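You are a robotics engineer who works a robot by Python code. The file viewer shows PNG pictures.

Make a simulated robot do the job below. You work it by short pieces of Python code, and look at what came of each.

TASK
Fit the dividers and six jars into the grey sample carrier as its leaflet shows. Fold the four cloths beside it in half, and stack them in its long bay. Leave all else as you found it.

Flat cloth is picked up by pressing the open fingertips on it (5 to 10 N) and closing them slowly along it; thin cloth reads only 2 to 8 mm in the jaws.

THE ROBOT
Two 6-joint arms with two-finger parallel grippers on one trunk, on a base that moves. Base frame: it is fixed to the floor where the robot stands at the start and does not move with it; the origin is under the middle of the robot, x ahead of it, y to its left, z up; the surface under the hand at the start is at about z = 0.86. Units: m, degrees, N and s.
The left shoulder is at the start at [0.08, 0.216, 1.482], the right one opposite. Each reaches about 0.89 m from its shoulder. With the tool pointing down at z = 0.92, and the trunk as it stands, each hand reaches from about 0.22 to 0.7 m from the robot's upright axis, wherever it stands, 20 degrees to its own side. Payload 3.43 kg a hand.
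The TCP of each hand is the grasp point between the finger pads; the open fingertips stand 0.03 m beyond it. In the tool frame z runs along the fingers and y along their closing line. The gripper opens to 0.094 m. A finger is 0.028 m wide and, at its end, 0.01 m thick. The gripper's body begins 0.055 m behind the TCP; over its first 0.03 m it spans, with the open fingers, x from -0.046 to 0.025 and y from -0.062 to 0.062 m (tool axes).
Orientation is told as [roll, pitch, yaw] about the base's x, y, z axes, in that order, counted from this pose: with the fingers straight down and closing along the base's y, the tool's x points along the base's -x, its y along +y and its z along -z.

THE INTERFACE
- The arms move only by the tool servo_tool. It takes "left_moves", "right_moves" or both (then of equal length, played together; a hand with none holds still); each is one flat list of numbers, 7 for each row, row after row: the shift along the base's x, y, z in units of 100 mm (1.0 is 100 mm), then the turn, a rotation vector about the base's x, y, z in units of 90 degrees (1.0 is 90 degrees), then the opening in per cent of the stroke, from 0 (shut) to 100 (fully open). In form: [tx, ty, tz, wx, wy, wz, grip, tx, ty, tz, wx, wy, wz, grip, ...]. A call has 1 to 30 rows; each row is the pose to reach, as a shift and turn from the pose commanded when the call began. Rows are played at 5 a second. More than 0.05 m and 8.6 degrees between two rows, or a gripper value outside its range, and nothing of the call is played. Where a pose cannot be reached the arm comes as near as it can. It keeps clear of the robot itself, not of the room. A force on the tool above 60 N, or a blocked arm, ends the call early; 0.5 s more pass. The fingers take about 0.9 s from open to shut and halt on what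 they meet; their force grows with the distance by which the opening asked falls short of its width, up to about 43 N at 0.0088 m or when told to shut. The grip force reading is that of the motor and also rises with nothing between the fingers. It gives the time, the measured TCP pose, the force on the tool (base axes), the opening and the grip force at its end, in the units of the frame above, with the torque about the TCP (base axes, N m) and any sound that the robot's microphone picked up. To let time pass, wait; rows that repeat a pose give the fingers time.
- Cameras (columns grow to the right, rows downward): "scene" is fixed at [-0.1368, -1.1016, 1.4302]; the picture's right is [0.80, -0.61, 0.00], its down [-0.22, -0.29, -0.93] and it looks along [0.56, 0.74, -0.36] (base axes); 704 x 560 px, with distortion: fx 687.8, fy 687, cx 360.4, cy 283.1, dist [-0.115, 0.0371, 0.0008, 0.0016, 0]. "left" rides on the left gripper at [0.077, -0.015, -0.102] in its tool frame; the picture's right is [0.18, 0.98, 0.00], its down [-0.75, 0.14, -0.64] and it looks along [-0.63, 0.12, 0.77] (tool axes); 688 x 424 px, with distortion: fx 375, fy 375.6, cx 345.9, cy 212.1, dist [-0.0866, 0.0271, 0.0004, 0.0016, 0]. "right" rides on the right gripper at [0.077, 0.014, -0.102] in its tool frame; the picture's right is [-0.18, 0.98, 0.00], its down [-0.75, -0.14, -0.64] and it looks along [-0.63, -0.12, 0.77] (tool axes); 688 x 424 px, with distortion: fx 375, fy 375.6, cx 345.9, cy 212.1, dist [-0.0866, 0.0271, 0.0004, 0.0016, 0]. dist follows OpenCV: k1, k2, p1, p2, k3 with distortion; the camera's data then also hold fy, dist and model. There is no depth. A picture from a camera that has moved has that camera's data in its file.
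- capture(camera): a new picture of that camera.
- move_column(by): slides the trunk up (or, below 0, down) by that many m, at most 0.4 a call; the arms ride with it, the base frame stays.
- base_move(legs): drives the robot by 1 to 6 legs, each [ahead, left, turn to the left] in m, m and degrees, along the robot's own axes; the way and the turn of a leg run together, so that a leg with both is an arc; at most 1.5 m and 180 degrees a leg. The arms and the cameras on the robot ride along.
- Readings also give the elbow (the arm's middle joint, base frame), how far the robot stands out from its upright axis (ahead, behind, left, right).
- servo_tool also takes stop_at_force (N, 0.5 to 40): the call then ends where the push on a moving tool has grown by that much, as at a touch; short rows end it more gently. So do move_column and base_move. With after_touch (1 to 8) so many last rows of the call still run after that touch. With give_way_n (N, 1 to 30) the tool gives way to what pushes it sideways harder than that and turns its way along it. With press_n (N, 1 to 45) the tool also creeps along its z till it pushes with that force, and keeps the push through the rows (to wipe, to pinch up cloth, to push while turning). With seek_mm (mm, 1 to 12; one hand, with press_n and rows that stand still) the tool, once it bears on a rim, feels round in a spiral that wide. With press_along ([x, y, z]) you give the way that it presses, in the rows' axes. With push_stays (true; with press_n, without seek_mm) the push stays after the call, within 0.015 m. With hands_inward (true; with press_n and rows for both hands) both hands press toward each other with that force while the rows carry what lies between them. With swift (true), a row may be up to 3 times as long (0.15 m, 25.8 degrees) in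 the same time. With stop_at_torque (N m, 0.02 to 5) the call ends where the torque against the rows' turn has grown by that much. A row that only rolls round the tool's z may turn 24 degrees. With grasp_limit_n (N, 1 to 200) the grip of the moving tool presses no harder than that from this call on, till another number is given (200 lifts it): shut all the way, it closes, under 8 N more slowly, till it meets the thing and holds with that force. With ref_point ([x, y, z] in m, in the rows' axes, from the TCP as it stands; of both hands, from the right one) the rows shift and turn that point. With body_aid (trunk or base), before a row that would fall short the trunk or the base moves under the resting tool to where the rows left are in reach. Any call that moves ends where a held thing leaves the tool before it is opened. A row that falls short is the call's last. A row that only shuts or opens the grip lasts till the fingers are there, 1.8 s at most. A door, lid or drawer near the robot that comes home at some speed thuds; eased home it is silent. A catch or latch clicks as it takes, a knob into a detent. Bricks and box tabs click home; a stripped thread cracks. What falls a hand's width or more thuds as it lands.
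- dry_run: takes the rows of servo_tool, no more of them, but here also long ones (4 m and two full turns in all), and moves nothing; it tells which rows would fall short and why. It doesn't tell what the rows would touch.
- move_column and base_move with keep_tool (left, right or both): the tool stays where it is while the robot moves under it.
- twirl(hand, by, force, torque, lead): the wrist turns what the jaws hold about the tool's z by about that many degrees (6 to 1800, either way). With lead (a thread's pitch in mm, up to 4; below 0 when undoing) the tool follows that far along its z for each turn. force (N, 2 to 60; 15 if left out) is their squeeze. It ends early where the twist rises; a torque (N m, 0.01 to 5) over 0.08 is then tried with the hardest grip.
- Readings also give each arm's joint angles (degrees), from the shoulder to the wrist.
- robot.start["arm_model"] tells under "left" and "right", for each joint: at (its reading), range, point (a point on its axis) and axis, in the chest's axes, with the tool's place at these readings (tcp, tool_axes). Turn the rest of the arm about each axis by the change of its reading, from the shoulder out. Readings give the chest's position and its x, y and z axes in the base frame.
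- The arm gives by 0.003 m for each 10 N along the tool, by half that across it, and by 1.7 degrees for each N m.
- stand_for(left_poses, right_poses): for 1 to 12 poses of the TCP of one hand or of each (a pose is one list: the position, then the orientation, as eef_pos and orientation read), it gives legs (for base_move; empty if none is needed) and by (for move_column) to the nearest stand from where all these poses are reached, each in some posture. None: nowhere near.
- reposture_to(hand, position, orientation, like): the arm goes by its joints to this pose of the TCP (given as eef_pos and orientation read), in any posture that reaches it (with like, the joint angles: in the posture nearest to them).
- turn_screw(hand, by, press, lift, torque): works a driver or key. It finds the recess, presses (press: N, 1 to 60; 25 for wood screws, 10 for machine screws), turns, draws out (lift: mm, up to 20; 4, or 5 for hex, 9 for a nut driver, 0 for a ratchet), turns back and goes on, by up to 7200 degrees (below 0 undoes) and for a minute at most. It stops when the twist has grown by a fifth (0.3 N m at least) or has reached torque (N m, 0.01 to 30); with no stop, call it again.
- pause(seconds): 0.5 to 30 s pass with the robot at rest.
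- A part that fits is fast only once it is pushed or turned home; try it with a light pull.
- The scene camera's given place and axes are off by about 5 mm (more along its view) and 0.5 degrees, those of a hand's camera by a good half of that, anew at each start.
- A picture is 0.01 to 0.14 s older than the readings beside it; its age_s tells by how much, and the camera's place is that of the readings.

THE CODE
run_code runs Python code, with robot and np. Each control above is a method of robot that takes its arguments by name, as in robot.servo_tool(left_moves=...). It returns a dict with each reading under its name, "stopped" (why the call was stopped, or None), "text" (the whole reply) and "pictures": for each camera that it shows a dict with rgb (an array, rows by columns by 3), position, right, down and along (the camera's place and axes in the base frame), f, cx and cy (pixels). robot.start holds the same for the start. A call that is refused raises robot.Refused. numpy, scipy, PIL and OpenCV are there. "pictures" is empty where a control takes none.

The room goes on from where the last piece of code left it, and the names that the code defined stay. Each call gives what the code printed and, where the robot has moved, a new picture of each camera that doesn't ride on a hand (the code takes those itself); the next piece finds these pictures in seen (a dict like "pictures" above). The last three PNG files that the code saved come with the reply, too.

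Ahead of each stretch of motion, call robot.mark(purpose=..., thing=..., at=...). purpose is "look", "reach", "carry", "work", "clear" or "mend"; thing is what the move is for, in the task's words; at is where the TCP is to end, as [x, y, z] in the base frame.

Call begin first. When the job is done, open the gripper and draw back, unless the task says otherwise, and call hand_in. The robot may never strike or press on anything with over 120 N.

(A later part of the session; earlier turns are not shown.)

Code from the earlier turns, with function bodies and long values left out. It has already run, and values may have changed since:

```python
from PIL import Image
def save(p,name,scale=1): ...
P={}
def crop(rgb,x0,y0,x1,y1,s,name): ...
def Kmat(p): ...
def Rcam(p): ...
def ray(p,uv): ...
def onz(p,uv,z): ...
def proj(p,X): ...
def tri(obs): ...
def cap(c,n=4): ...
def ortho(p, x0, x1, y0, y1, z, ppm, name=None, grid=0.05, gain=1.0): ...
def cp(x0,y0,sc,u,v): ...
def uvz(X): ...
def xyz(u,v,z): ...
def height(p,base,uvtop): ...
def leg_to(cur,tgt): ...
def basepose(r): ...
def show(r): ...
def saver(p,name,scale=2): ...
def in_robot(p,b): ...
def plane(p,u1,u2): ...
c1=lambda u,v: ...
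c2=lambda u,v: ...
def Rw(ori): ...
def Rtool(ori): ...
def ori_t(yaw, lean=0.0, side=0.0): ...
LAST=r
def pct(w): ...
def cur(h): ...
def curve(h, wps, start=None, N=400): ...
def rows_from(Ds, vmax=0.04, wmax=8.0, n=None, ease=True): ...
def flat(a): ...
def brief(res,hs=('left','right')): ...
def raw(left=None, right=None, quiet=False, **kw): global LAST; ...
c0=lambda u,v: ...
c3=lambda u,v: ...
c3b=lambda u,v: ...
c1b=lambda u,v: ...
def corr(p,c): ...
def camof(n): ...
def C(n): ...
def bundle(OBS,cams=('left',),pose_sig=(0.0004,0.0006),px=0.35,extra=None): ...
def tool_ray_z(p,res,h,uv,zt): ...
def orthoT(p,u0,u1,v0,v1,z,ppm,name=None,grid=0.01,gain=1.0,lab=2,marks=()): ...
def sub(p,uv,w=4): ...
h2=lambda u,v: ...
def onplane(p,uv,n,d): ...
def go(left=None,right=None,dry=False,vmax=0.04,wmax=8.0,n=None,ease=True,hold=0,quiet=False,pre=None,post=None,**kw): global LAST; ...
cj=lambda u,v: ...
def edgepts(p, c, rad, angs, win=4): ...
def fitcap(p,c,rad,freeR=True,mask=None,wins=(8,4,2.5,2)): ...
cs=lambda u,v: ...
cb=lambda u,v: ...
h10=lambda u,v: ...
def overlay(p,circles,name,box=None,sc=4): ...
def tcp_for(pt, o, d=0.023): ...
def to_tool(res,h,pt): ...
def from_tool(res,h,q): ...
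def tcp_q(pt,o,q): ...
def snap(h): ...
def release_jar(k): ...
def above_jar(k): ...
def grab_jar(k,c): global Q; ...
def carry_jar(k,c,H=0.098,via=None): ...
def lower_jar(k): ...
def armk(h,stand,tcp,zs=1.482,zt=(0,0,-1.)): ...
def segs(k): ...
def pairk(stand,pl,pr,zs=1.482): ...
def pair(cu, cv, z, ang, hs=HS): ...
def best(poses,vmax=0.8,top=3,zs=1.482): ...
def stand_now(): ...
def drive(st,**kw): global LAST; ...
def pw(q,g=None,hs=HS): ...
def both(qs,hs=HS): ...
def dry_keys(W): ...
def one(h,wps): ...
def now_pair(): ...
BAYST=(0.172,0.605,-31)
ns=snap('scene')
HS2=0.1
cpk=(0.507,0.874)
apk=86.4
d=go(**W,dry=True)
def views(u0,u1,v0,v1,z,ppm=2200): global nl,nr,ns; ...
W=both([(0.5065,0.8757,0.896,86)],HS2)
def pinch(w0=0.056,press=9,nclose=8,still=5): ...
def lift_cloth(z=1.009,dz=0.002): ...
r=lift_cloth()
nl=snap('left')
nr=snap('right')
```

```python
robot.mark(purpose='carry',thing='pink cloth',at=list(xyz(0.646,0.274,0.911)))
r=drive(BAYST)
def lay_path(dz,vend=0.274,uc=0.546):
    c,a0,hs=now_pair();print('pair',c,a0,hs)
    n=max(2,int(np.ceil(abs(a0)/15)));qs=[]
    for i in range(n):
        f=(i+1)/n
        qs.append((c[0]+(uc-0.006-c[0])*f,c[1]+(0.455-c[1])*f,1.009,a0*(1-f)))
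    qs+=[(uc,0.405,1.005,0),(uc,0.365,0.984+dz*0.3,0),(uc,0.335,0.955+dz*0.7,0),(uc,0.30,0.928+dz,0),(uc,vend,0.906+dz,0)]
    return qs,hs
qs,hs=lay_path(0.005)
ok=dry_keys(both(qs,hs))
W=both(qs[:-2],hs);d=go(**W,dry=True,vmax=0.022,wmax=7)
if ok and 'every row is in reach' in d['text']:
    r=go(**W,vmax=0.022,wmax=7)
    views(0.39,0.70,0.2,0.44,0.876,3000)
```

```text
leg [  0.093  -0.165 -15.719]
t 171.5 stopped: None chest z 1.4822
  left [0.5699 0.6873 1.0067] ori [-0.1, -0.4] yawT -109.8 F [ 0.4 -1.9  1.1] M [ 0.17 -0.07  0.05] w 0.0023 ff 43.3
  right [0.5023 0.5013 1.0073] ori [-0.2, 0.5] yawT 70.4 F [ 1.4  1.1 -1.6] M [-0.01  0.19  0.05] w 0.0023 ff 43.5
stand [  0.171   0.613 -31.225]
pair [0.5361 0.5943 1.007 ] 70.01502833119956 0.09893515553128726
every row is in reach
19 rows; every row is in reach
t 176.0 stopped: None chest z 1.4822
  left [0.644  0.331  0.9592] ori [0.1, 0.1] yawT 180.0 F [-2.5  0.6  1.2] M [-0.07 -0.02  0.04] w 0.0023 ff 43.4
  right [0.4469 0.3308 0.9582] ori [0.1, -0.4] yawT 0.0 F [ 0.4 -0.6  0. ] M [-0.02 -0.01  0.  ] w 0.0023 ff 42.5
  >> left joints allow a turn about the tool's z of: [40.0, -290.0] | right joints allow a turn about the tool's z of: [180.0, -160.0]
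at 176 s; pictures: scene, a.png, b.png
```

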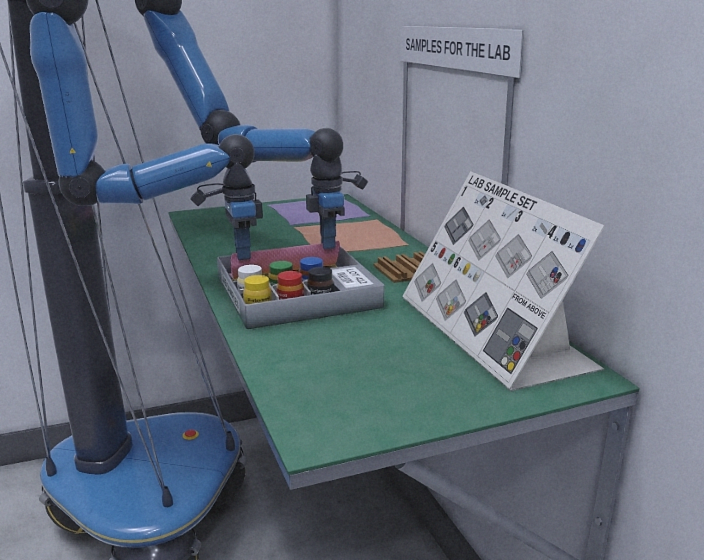

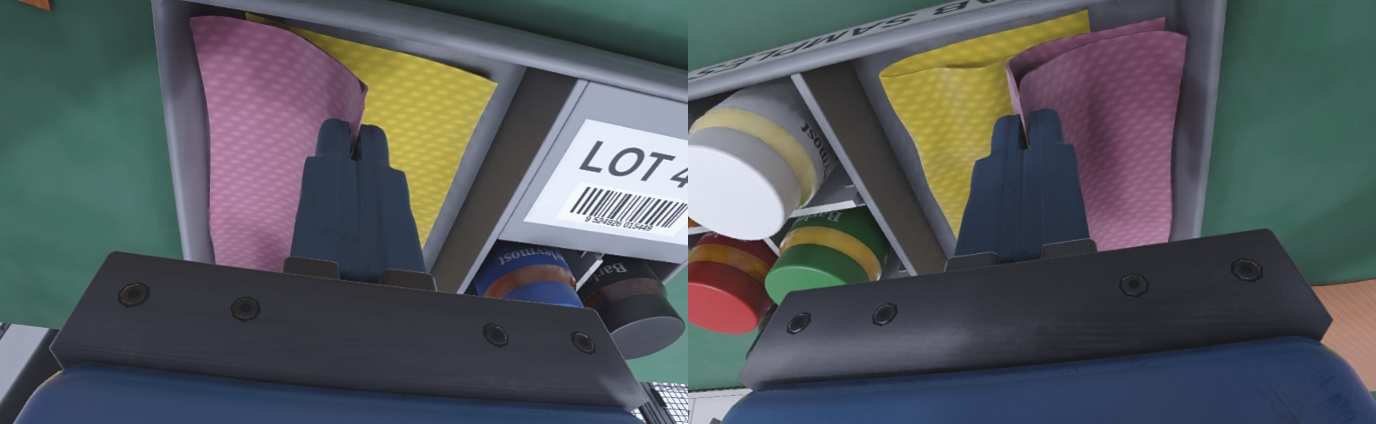

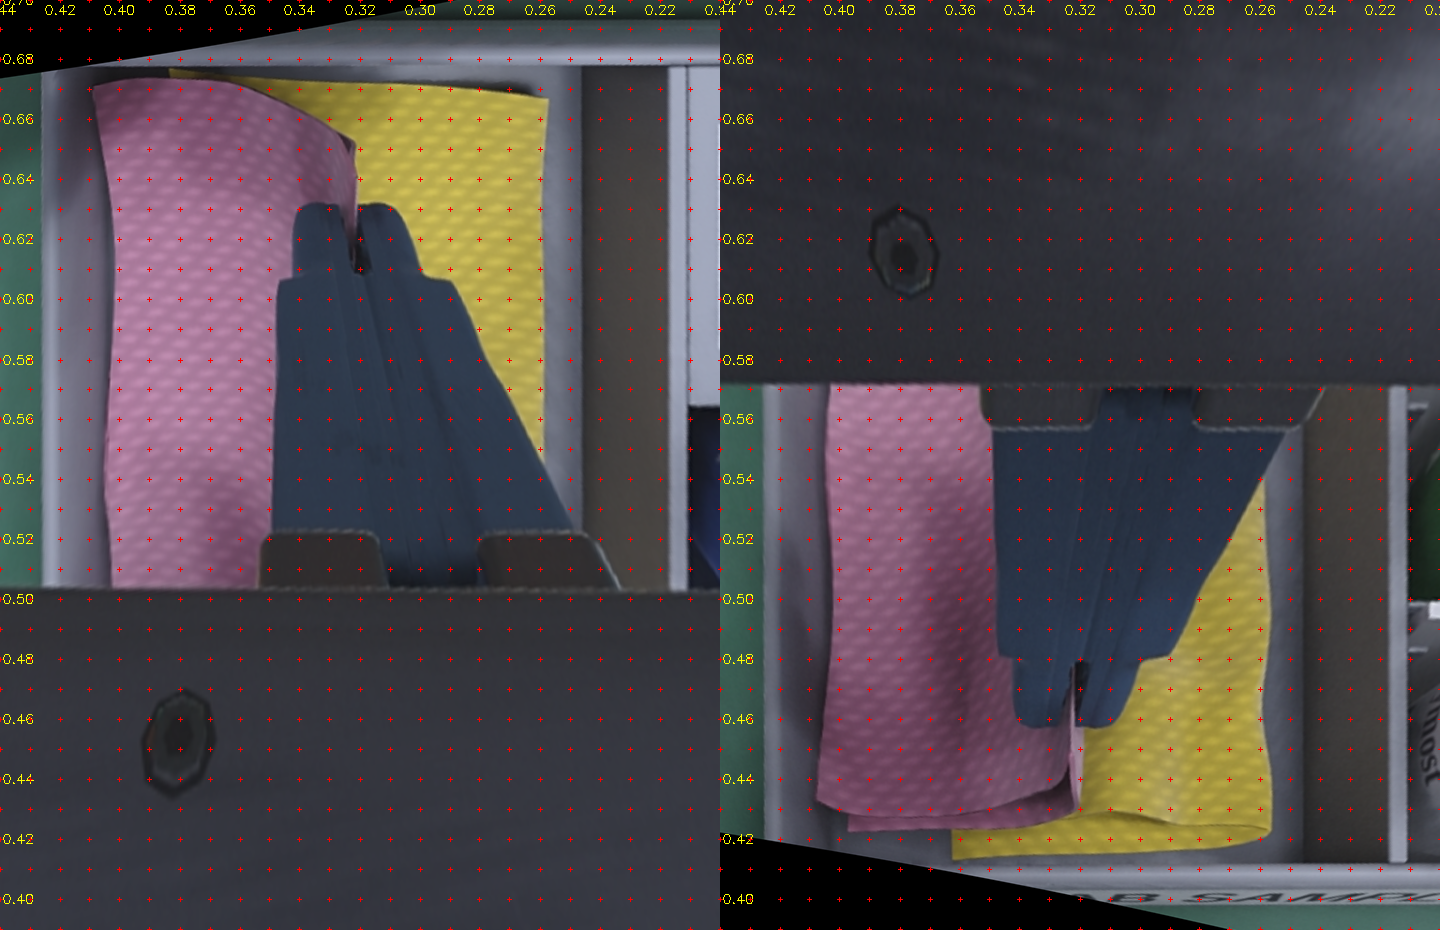

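```python
c,a0,hs_=now_pair()
W=both([(0.546,0.30,0.932,0),(0.546,0.276,0.911,0)],hs)
d=go(**W,dry=True,vmax=0.014)
if 'every row is in reach' in d['text']:
    r=go(**W,vmax=0.014)
    views(0.39,0.70,0.2,0.44,0.876,3000)
```

```text
7 rows; every row is in reach
t 177.8 stopped: None chest z 1.4822
  left [0.6451 0.2758 0.9109] ori [0.0, 0.0] yawT 180.0 F [-3.7 -0.3  4.9] M [ 0.17 -0.2   0.03] w 0.0023 ff 43.4
  right [0.4474 0.2758 0.9109] ori [-0.1, 0.2] yawT 0.1 F [ 3.6 -0.7 -0.9] M [0.1  0.28 0.05] w 0.0023 ff 43.2
  >> left joints allow a turn about the tool's z of: [50.0, -290.0] | right joints allow a turn about the tool's z of: [190.0, -150.0]
at 178 s; pictures: scene, a.png, b.png
```

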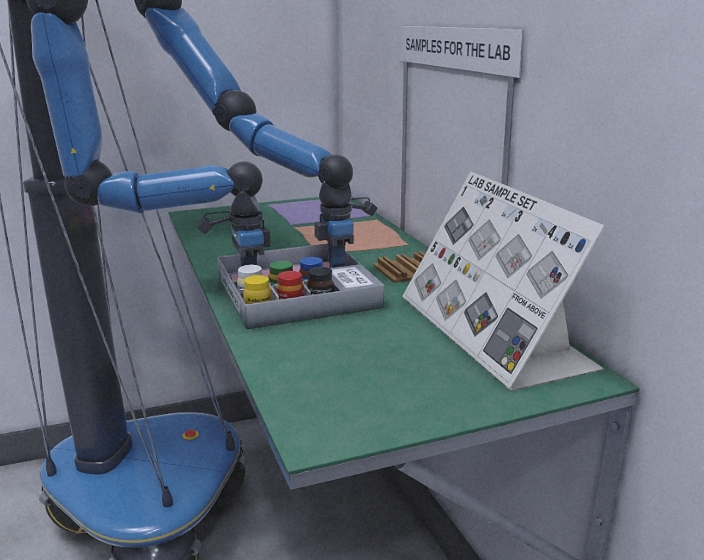

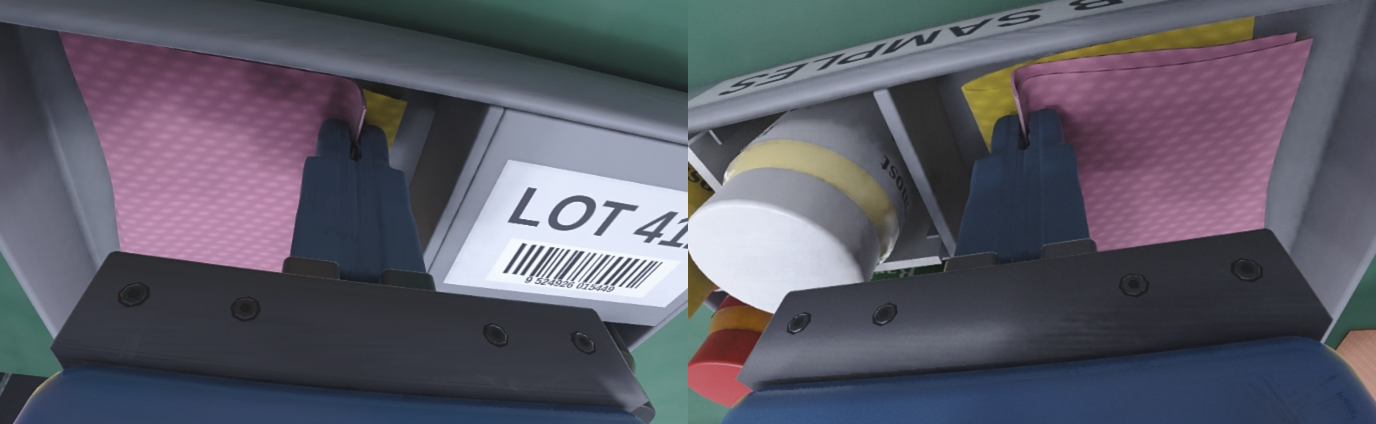

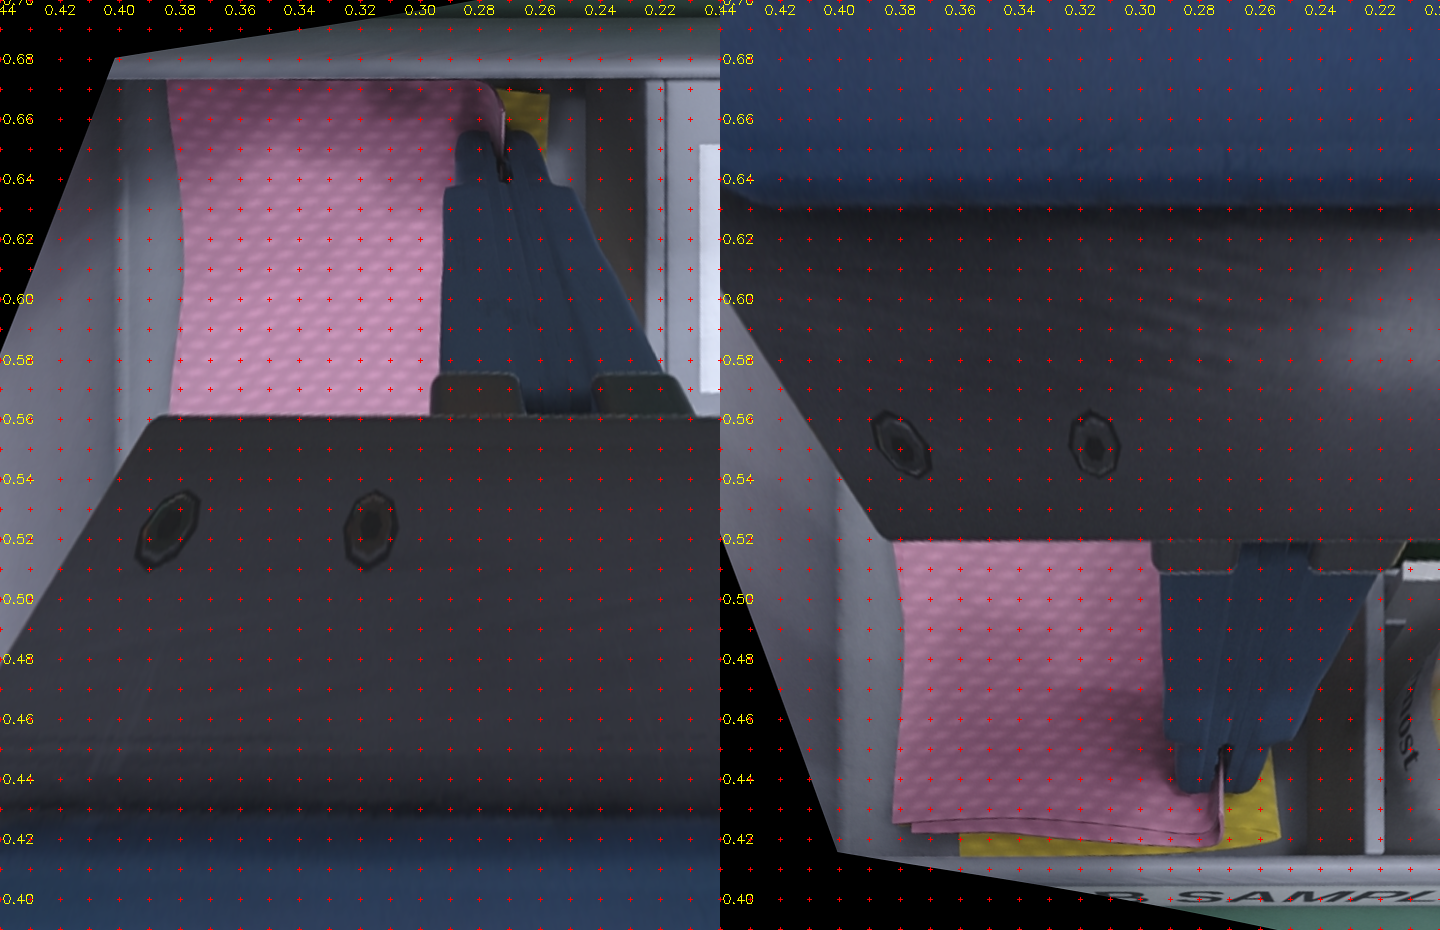

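```python
def release_cloth(name):
    t=uvz(LAST['left_eef_pos']);top=1.0-t[2]
    robot.mark(purpose='clear',thing=name+' cloth',at=list(xyz(t[0],t[1],1.0)))
    g=pct(0.016)
    rows=[[0,0,0,g],[0,-0.001,0.008,g],[0,-0.005,0.017,g],[0,-0.011,0.028,g],[0,-0.012,0.048,g],[0,-0.008,top-0.015,g],[0,0,top,g]]
    return raw(left=rows,right=rows)
r=release_cloth('pink')
views(0.39,0.70,0.2,0.44,0.878,3000)
```

```text
t 180.1 stopped: None chest z 1.4822
  left [0.6457 0.276  1.    ] ori [0.1, 0.1] yawT 180.1 F [-0.5 -1.   2.1] M [ 0.11 -0.09  0.02] w 0.0164 ff 0.0
  right [0.4464 0.2766 0.9999] ori [-0.1, 0.2] yawT 0.1 F [ 0.8  0.8 -1.4] M [-0.    0.12 -0.05] w 0.0164 ff 0.0
  >> left joints allow a turn about the tool's z of: [50.0, -290.0] | right joints allow a turn about the tool's z of: [190.0, -150.0]
at 180 s; pictures: scene, a.png, b.png
```

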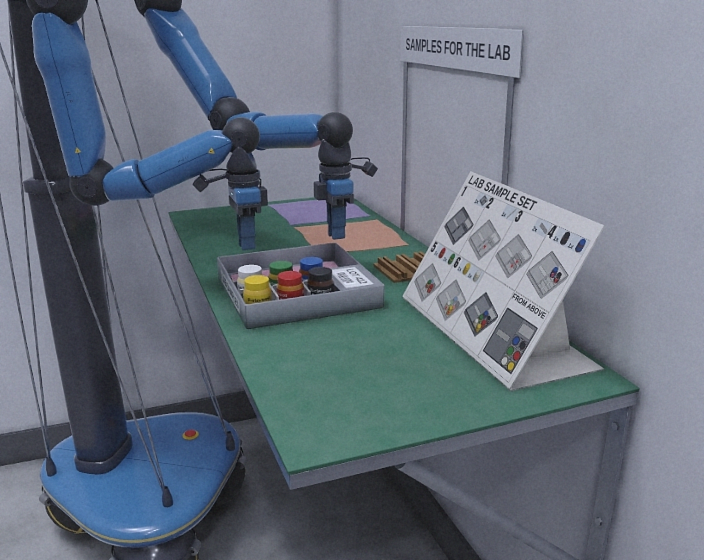

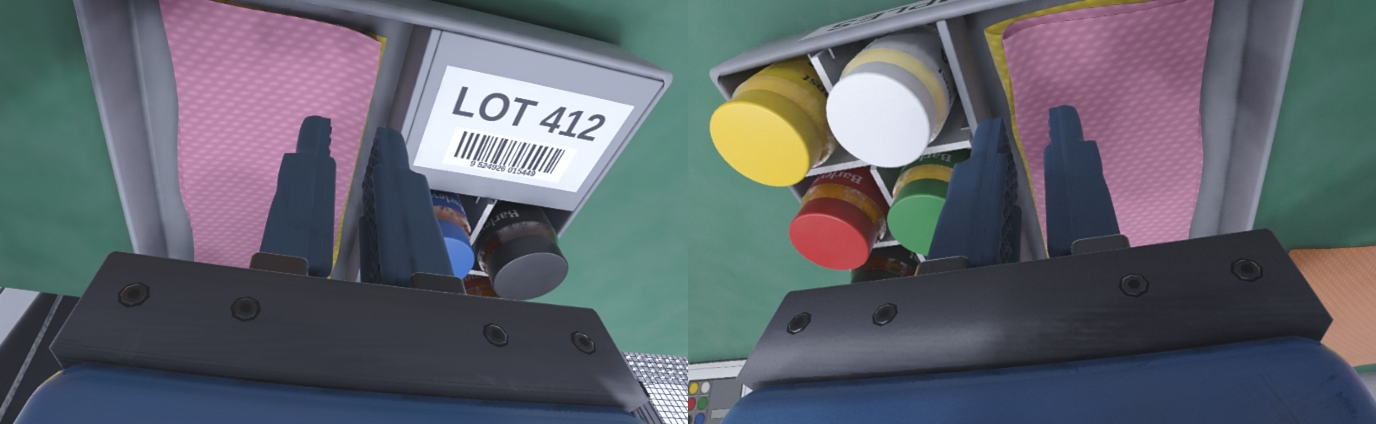

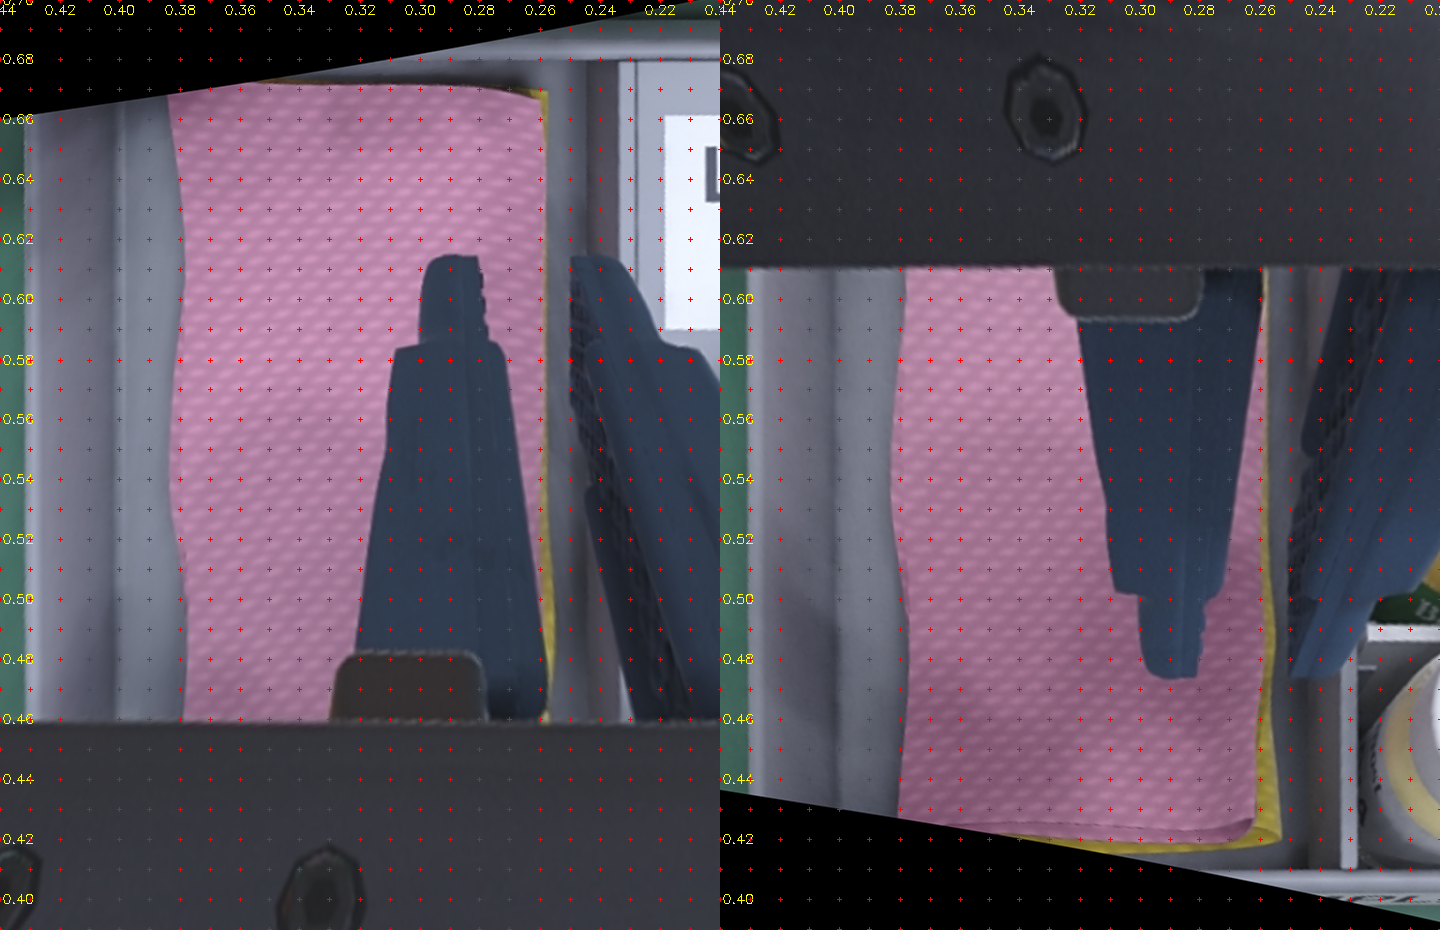

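```python
robot.mark(purpose='reach',thing='orange cloth',at=list(xyz(0.797,0.696,0.892)))
r=drive((0.18,0.602,-2.5))
cor=(0.792,0.596);aor=87
st=stand_now()
for zs in (1.482,1.452): print(pairk(st,*pair(*cor,0.891,aor,HS2),zs))
W=both([(0.73,0.56,0.985,62,pct(0.04)),(*cor,0.945,aor,pct(0.056))],HS2)
d=go(**W,dry=True)
dry_keys(both([(0.73,0.56,0.985,62),(*cor,0.945,aor),(*cor,0.888,aor),(*cor,1.009,aor),(0.70,0.60,1.009,73),(0.62,0.63,1.009,59),(0.554,0.666,1.009,45)],HS2))
ns=snap('scene');nl=snap('left');nr=snap('right')
a=orthoT(C(nl),0.55,0.96,0.35,0.85,0.8635,1500,None,grid=0.05,lab=1);b=orthoT(C(nr),0.55,0.96,0.35,0.85,0.8635,1500,None,grid=0.05,lab=1)
Image.fromarray(np.hstack([a,b])).save('b.png')
```

```text
leg [ 0.011 -0.002 28.721]
t 182.3 stopped: None chest z 1.4822
  left [0.755  0.5388 0.9996] ori [0.0, 0.0] yawT -151.5 F [ 0.5 -0.6  2.5] M [ 0.12 -0.03  0.01] w 0.0164 ff 0.1
  right [0.5805 0.4439 1.0001] ori [-0.1, 0.2] yawT 28.6 F [-0.1  0.7  0.2] M [-0.28 -0.03  0.04] w 0.0164 ff 0.1
stand [ 0.18   0.603 -2.738]
(np.float64(0.05633769749886497), {'DL': np.float64(0.6638839812473065), 'DR': np.float64(0.6708732460500227), 'j4': np.float64(40.4879106758756), 'j6': np.float64(76.07174431087304), 'eld': np.float64(0.3598520847320599), 'sep': np.float64(0.19999999999999996), 'dirL': np.float64(-12.700803607297003), 'dirR': np.float64(11.823455902093773), 'rL': np.float64(0.5401351132418388), 'rR': np.float64(0.5487029362648741)})
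(np.float64(0.8963720565403344), {'DL': np.float64(0.6469018013244158), 'DR': np.float64(0.6540725588691934), 'j4': np.float64(50.54632443588268), 'j6': np.float64(83.61930129155026), 'eld': np.float64(0.34838427195199545), 'sep': np.float64(0.19999999999999996), 'dirL': np.float64(-12.700803607297003), 'dirR': np.float64(11.823455902093773), 'rL': np.float64(0.5401351132418388), 'rR': np.float64(0.5487029362648741)})
9 rows; every row is in reach
every row is in reach
at 182 s; pictures: scene, b.png
```

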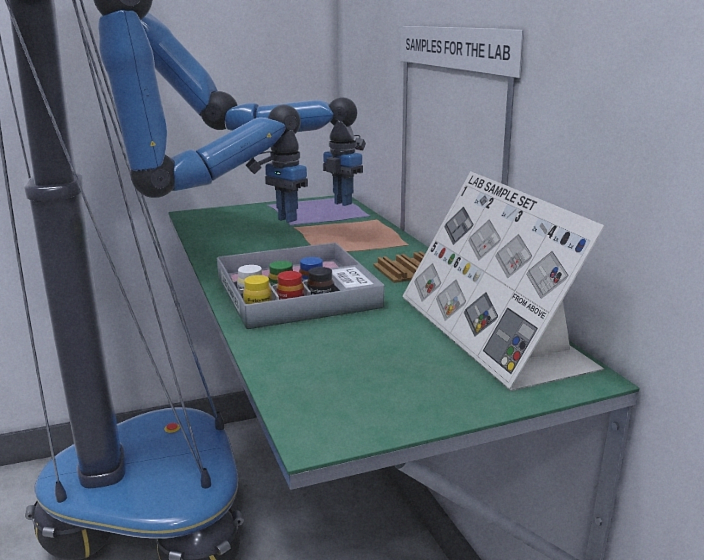

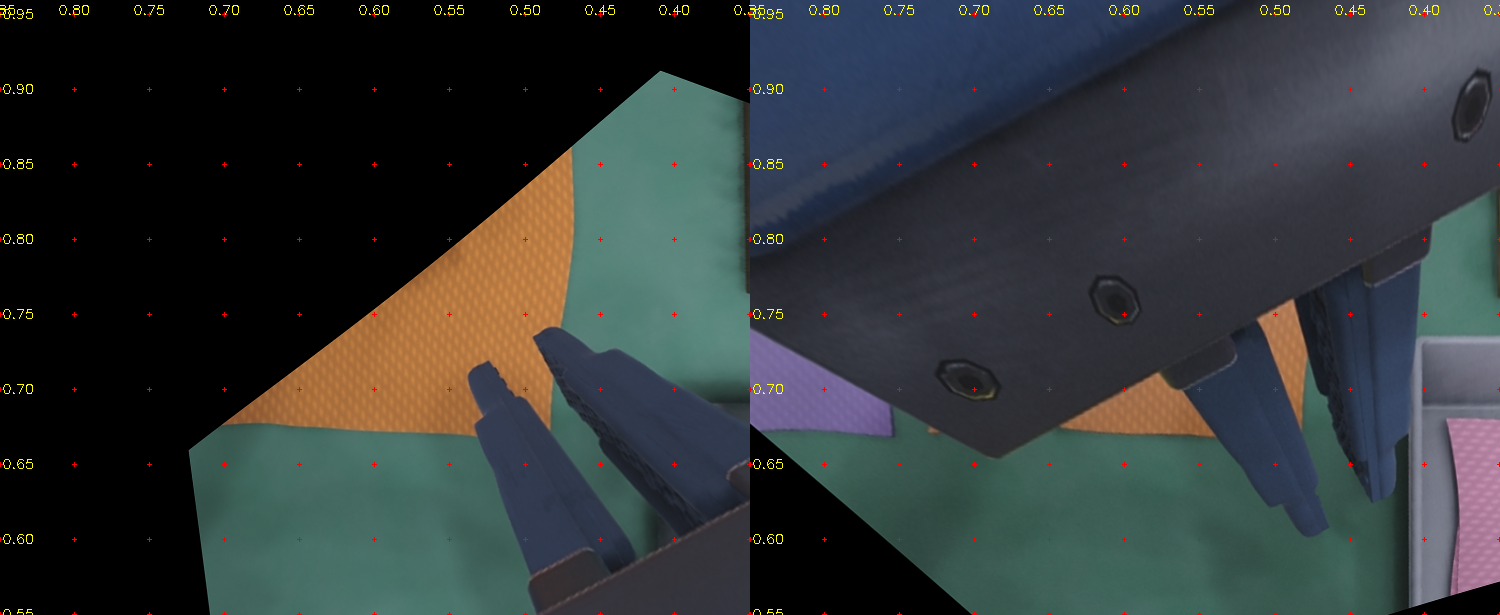

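```python
r=go(**W)
def column(by):
    global LAST
    LAST=robot.move_column(by=by);brief(LAST);return LAST
r=column(-0.03)
views(0.63,0.96,0.43,0.77,0.8635)
```

```text
t 184.6 stopped: None chest z 1.4822
  left [0.7968 0.6956 0.945 ] ori [0.0, 0.0] yawT -93.0 F [ 0.1 -1.9  1.6] M [ 0.23 -0.12 -0.01] w 0.0543 ff 0.1
  right [0.7865 0.4963 0.9449] ori [0.1, -0.1] yawT 87.1 F [ 0.3 -0.4 -1.1] M [0.08 0.13 0.04] w 0.0541 ff 0.1
  >> left joints allow a turn about the tool's z of: [90.0, -250.0] | right joints allow a turn about the tool's z of: [240.0, -90.0]
t 185.6 stopped: None chest z 1.4525
  left [0.7965 0.6957 0.9157] ori [0.0, 0.0] yawT -93.1 F [ 0.7 -0.1  3.3] M [0.06 0.13 0.05] w 0.0543 ff 0.1
  right [0.786  0.4963 0.9152] ori [0.0, -0.1] yawT 87.0 F [ 1.2  1.  -1.5] M [-0.09  0.2   0.08] w 0.0541 ff 0.1
at 186 s; pictures: scene, a.png, b.png
```

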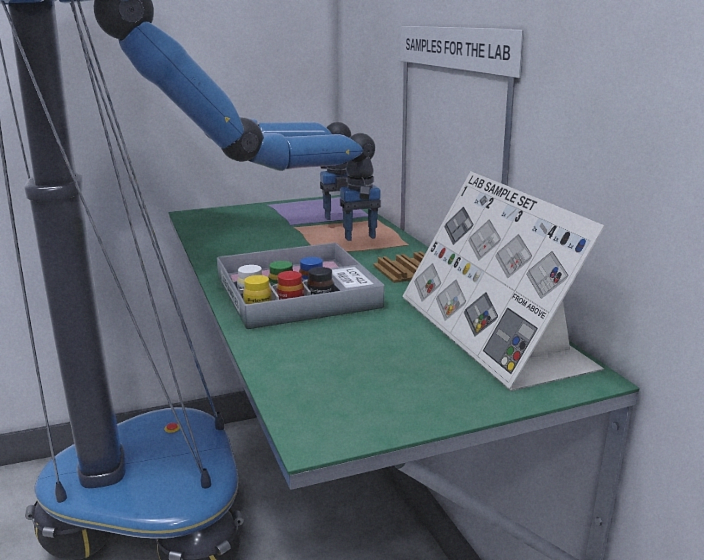

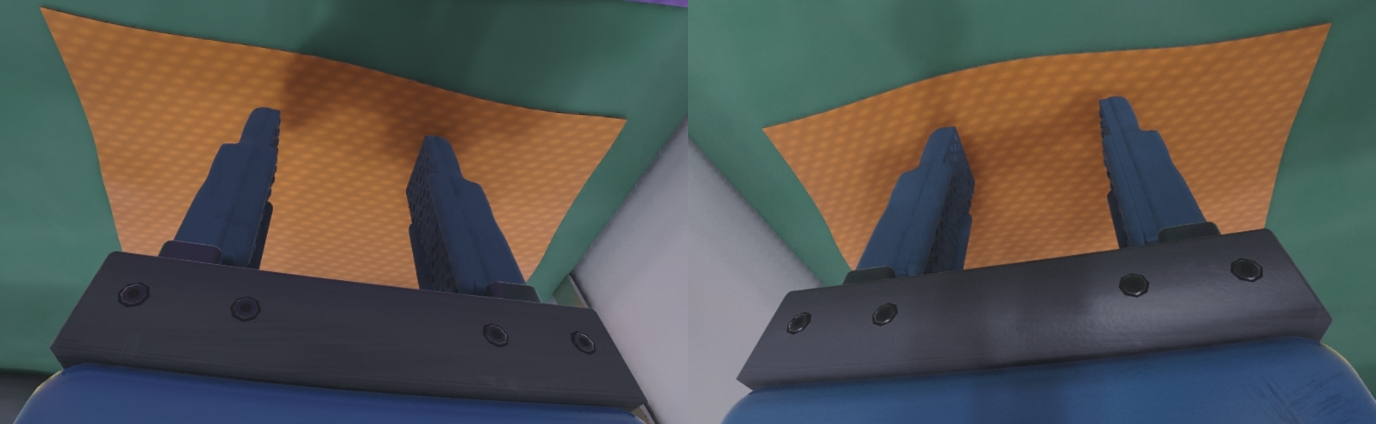

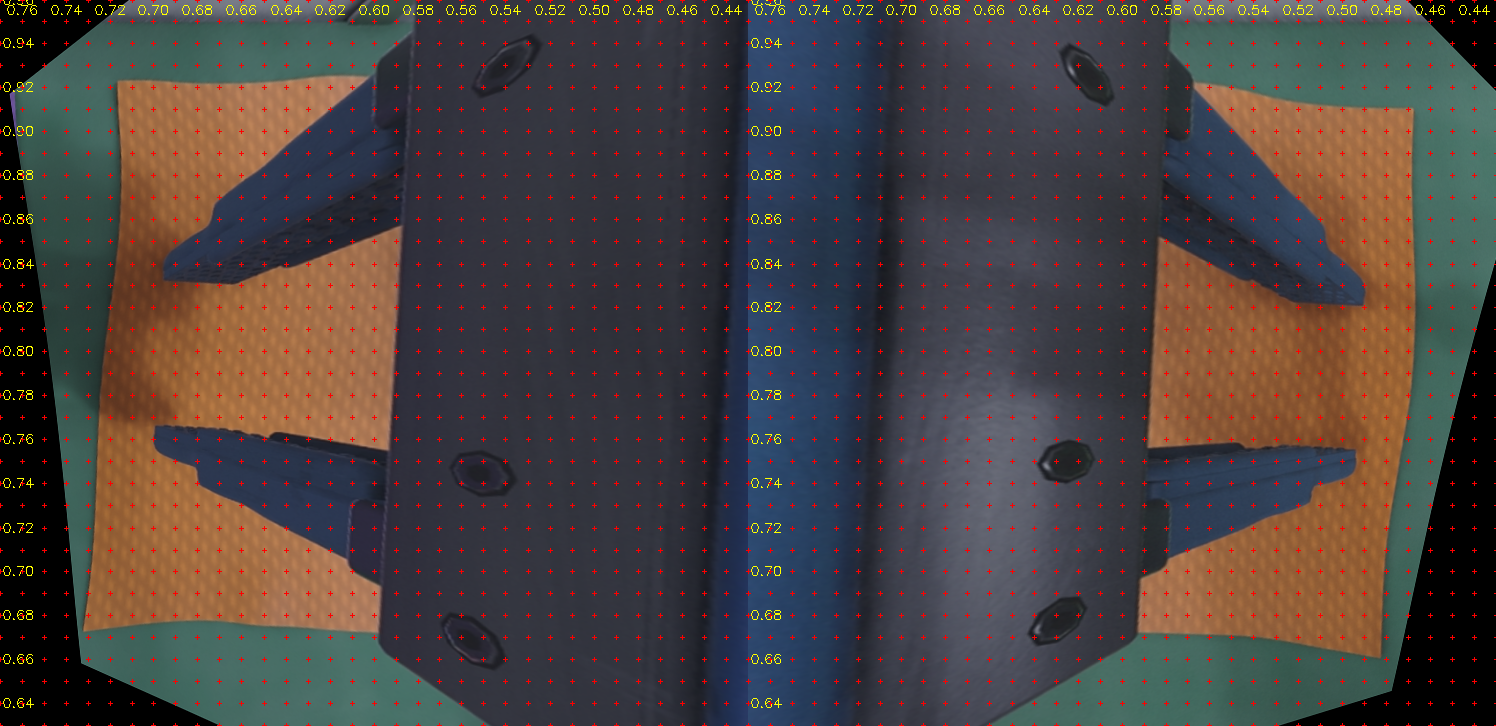

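```python
r=go(**both([(0.7923,0.597,0.896,86.7)],HS2),vmax=0.012)
robot.mark(purpose='work',thing='orange cloth',at=list(xyz(0.798,0.697,0.892)))
r=pinch()
views(0.63,0.96,0.43,0.77,0.8635)
```

```text
t 186.6 stopped: None chest z 1.4524
  left [0.7983 0.6968 0.8954] ori [0.0, 0.0] yawT -93.1 F [0.7 0.1 2. ] M [-0.03  0.05  0.03] w 0.0543 ff 0.0
  right [0.7869 0.4971 0.8961] ori [0.2, -0.1] yawT 86.5 F [ 1.9  0.8 -0.1] M [-0.23  0.29  0.1 ] w 0.0541 ff 0.1
  >> left joints allow a turn about the tool's z of: [90.0, -250.0] | right joints allow a turn about the tool's z of: [240.0, -90.0]
t 193.6 stopped: None chest z 1.4525
  left [0.798  0.6966 0.8918] ori [0.1, -0.1] yawT -93.2 F [-1.2 -1.   9.3] M [ 0.08 -0.14 -0.01] w 0.0023 ff 43.7
  right [0.7867 0.4973 0.8915] ori [0.0, 0.0] yawT 86.5 F [1.6 2.5 7.8] M [-0.33  0.27  0.05] w 0.0023 ff 35.5
  >> left joints allow a turn about the tool's z of: [90.0, -250.0] | right joints allow a turn about the tool's z of: [240.0, -90.0]
at 194 s; pictures: scene, a.png, b.png
```

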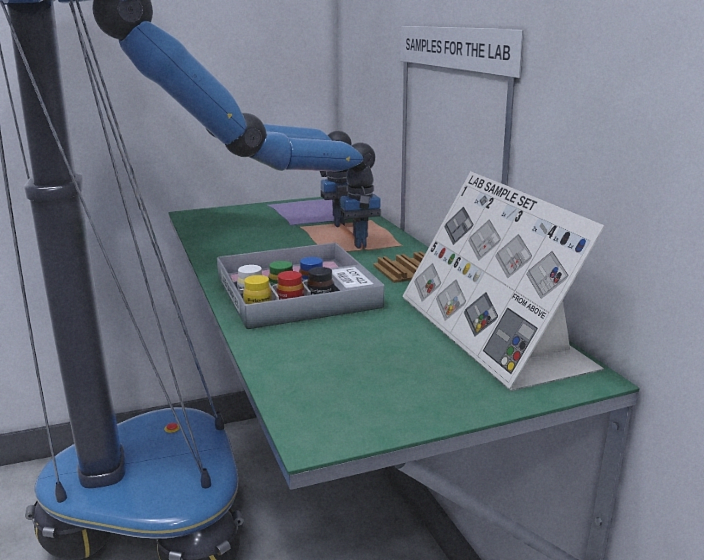

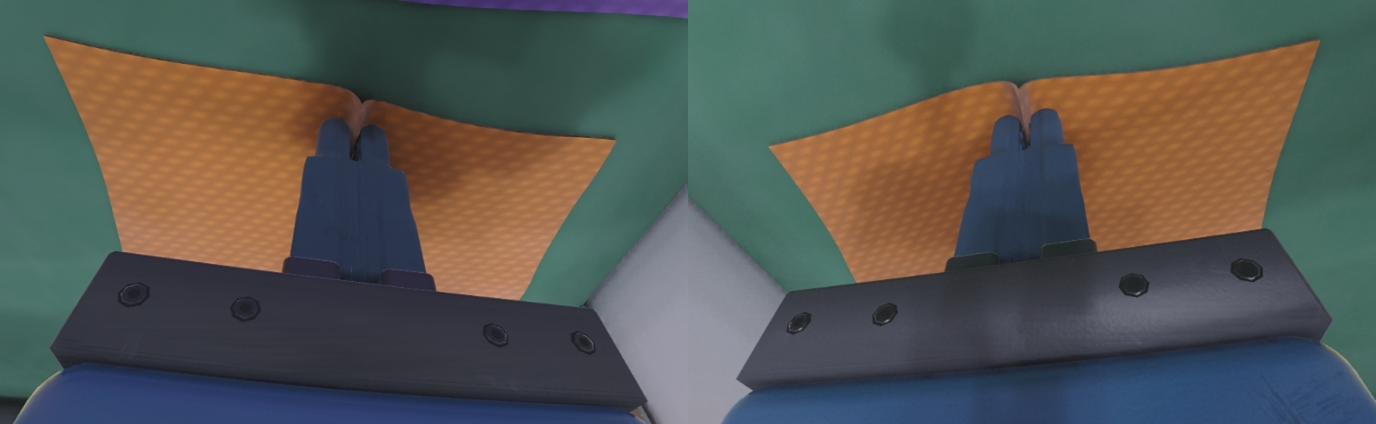

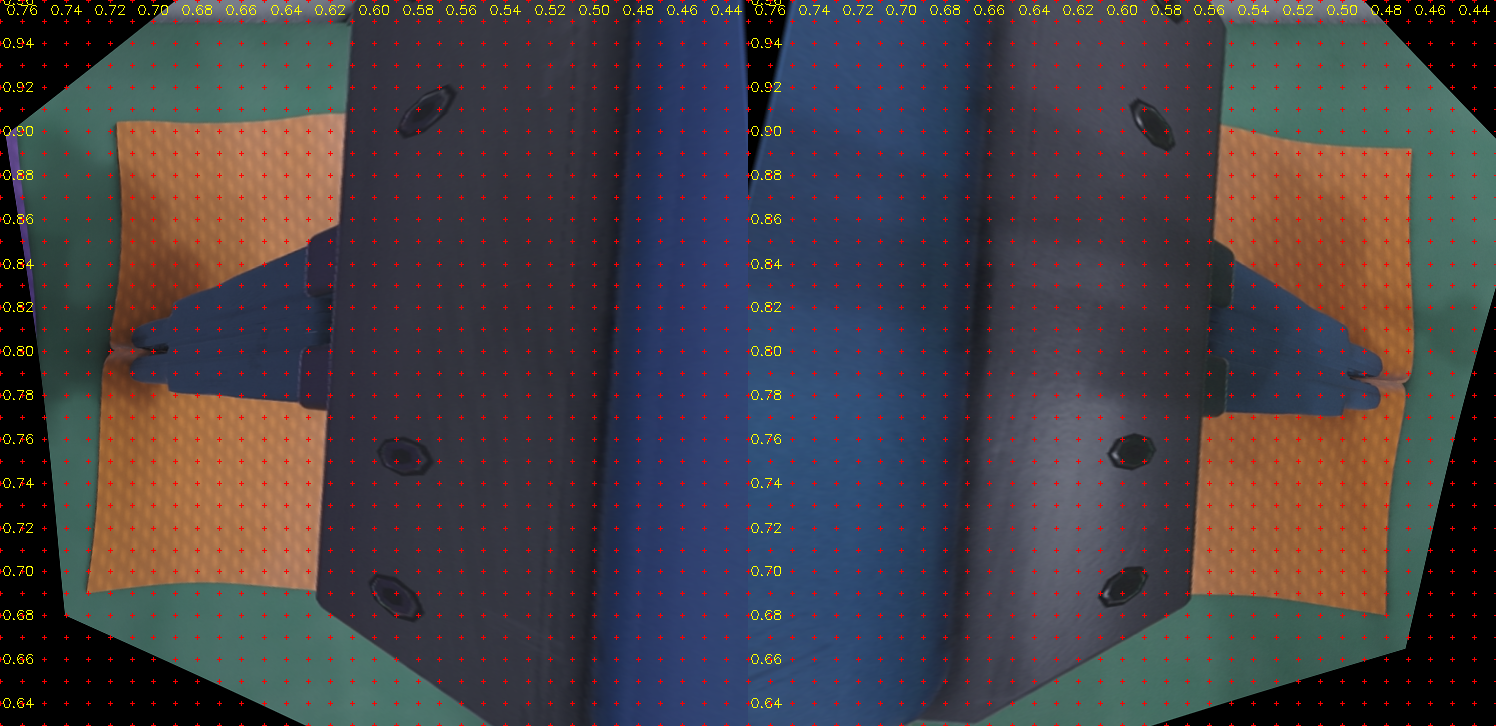

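```python
robot.mark(purpose='work',thing='orange cloth',at=list(xyz(0.798,0.697,1.009)))
r=column(0.03)
r=lift_cloth(dz=0.001)
assert min(r['left_gripper_width'],r['right_gripper_width'])>0.0015
c,a0,hs=now_pair();print(c,a0,hs)
robot.mark(purpose='carry',thing='orange cloth',at=list(xyz(0.646,0.276,0.916)))
W=both([(0.71,0.596,1.009,74),(0.625,0.62,1.009,59),(0.554,0.666,1.009,45)],hs)
d=go(**W,dry=True,vmax=0.03,wmax=7)
if 'every row is in reach' in d['text']:
    r=go(**W,vmax=0.03,wmax=7)
    nl=snap('left');nr=snap('right');Image.fromarray(np.hstack([P[nl]['rgb'],P[nr]['rgb']])).save('c.png')
```

```text
t 194.7 stopped: None chest z 1.4823
  left [0.7985 0.6965 0.9173] ori [0.0, -0.2] yawT -93.2 F [-0.9 -0.5  2.8] M [-0.11 -0.17 -0.05] w 0.0023 ff 42.7
  right [0.7869 0.4967 0.9166] ori [0.2, 0.0] yawT 86.6 F [2.2 1.4 1.4] M [-0.12  0.35  0.09] w 0.0023 ff 35.9
t 196.7 stopped: None chest z 1.4823
  left [0.7988 0.6965 1.0099] ori [-0.1, -0.2] yawT -93.2 F [-0.6  0.   1.7] M [-0.11 -0.08  0.01] w 0.0023 ff 43.4
  right [0.7871 0.4971 1.01  ] ori [0.3, 0.0] yawT 86.6 F [-0.7  2.  -0.7] M [-0.3  -0.09 -0.09] w 0.0023 ff 36.3
  >> left joints allow a turn about the tool's z of: [90.0, -250.0] | right joints allow a turn about the tool's z of: [240.0, -90.0]
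[0.793  0.5968 1.0099] 86.64038732007172 0.0998717302343361
12 rows; every row is in reach
t 199.7 stopped: None chest z 1.4823
  left [0.6238 0.7367 1.0093] ori [0.2, 0.2] yawT -134.8 F [-0.8 -1.4  1.2] M [ 0.11 -0.15  0.09] w 0.0023 ff 43.4
  right [0.4828 0.5949 1.0095] ori [-0.4, 0.1] yawT 45.2 F [2.2 2.5 0.1] M [-0.27  0.15  0.01] w 0.0023 ff 35.4
  >> left joints allow a turn about the tool's z of: [50.0, -290.0] | right joints allow a turn about the tool's z of: [170.0, -170.0]
at 201 s; pictures: scene, c.png
```

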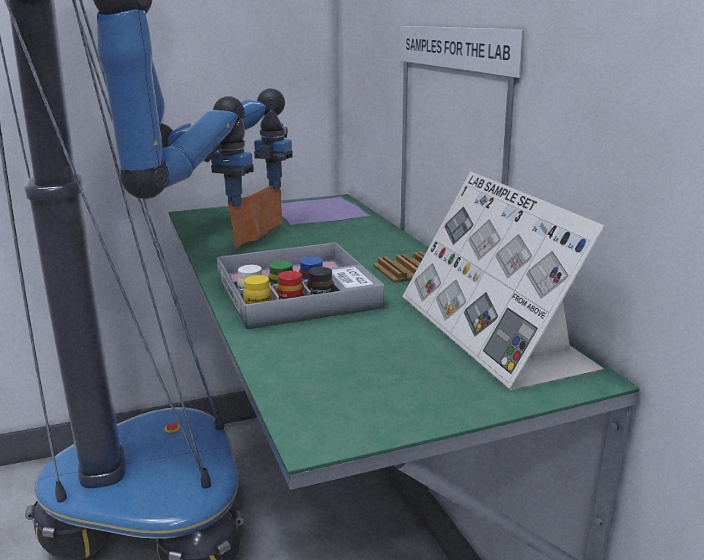

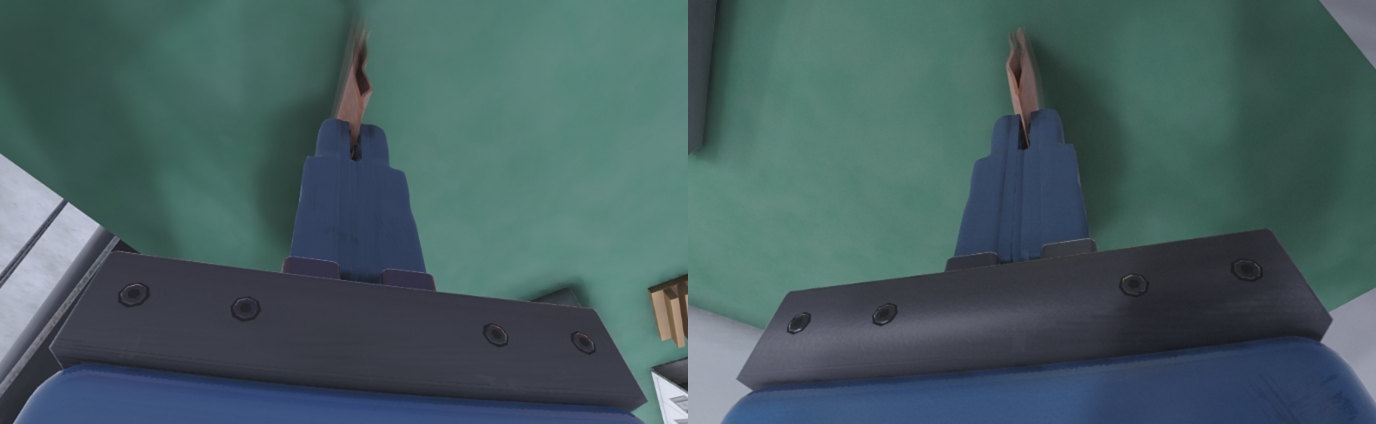

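```python
r=drive(BAYST)
qs,hs=lay_path(0.010,vend=0.276)
ok=dry_keys(both(qs,hs))
W=both(qs[:-2],hs);d=go(**W,dry=True,vmax=0.02,wmax=7)
if ok and 'every row is in reach' in d['text']:
    r=go(**W,vmax=0.02,wmax=7)
    views(0.39,0.70,0.2,0.44,0.88,3000)
```

```text
leg [ -0.008  -0.    -28.249]
t 203.3 stopped: None chest z 1.4823
  left [0.6274 0.5138 1.0094] ori [0.2, 0.2] yawT -162.8 F [-1.1 -0.4  1.4] M [-0.05 -0.08  0.09] w 0.0023 ff 43.3
  right [0.4364 0.4554 1.0094] ori [-0.4, 0.1] yawT 17.2 F [2.4 2.1 0.2] M [-0.31  0.16 -0.03] w 0.0023 ff 36.3
stand [  0.172   0.605 -30.803]
pair [0.5319 0.4846 1.0094] 17.017235686863646 0.09985782392982533
every row is in reach
12 rows; every row is in reach
t 206.4 stopped: None chest z 1.4823
  left [0.6453 0.3347 0.9615] ori [-0.2, 0.0] yawT 180.0 F [-0.9  0.5  1.4] M [-0.06  0.01  0.07] w 0.0023 ff 43.4
  right [0.446  0.3345 0.9615] ori [-0.1, -0.2] yawT 0.3 F [ 1.7  1.8 -0.2] M [-0.22  0.21  0.13] w 0.0023 ff 36.1
  >> left joints allow a turn about the tool's z of: [40.0, -290.0] | right joints allow a turn about the tool's z of: [180.0, -160.0]
at 206 s; pictures: scene, a.png, b.png
```

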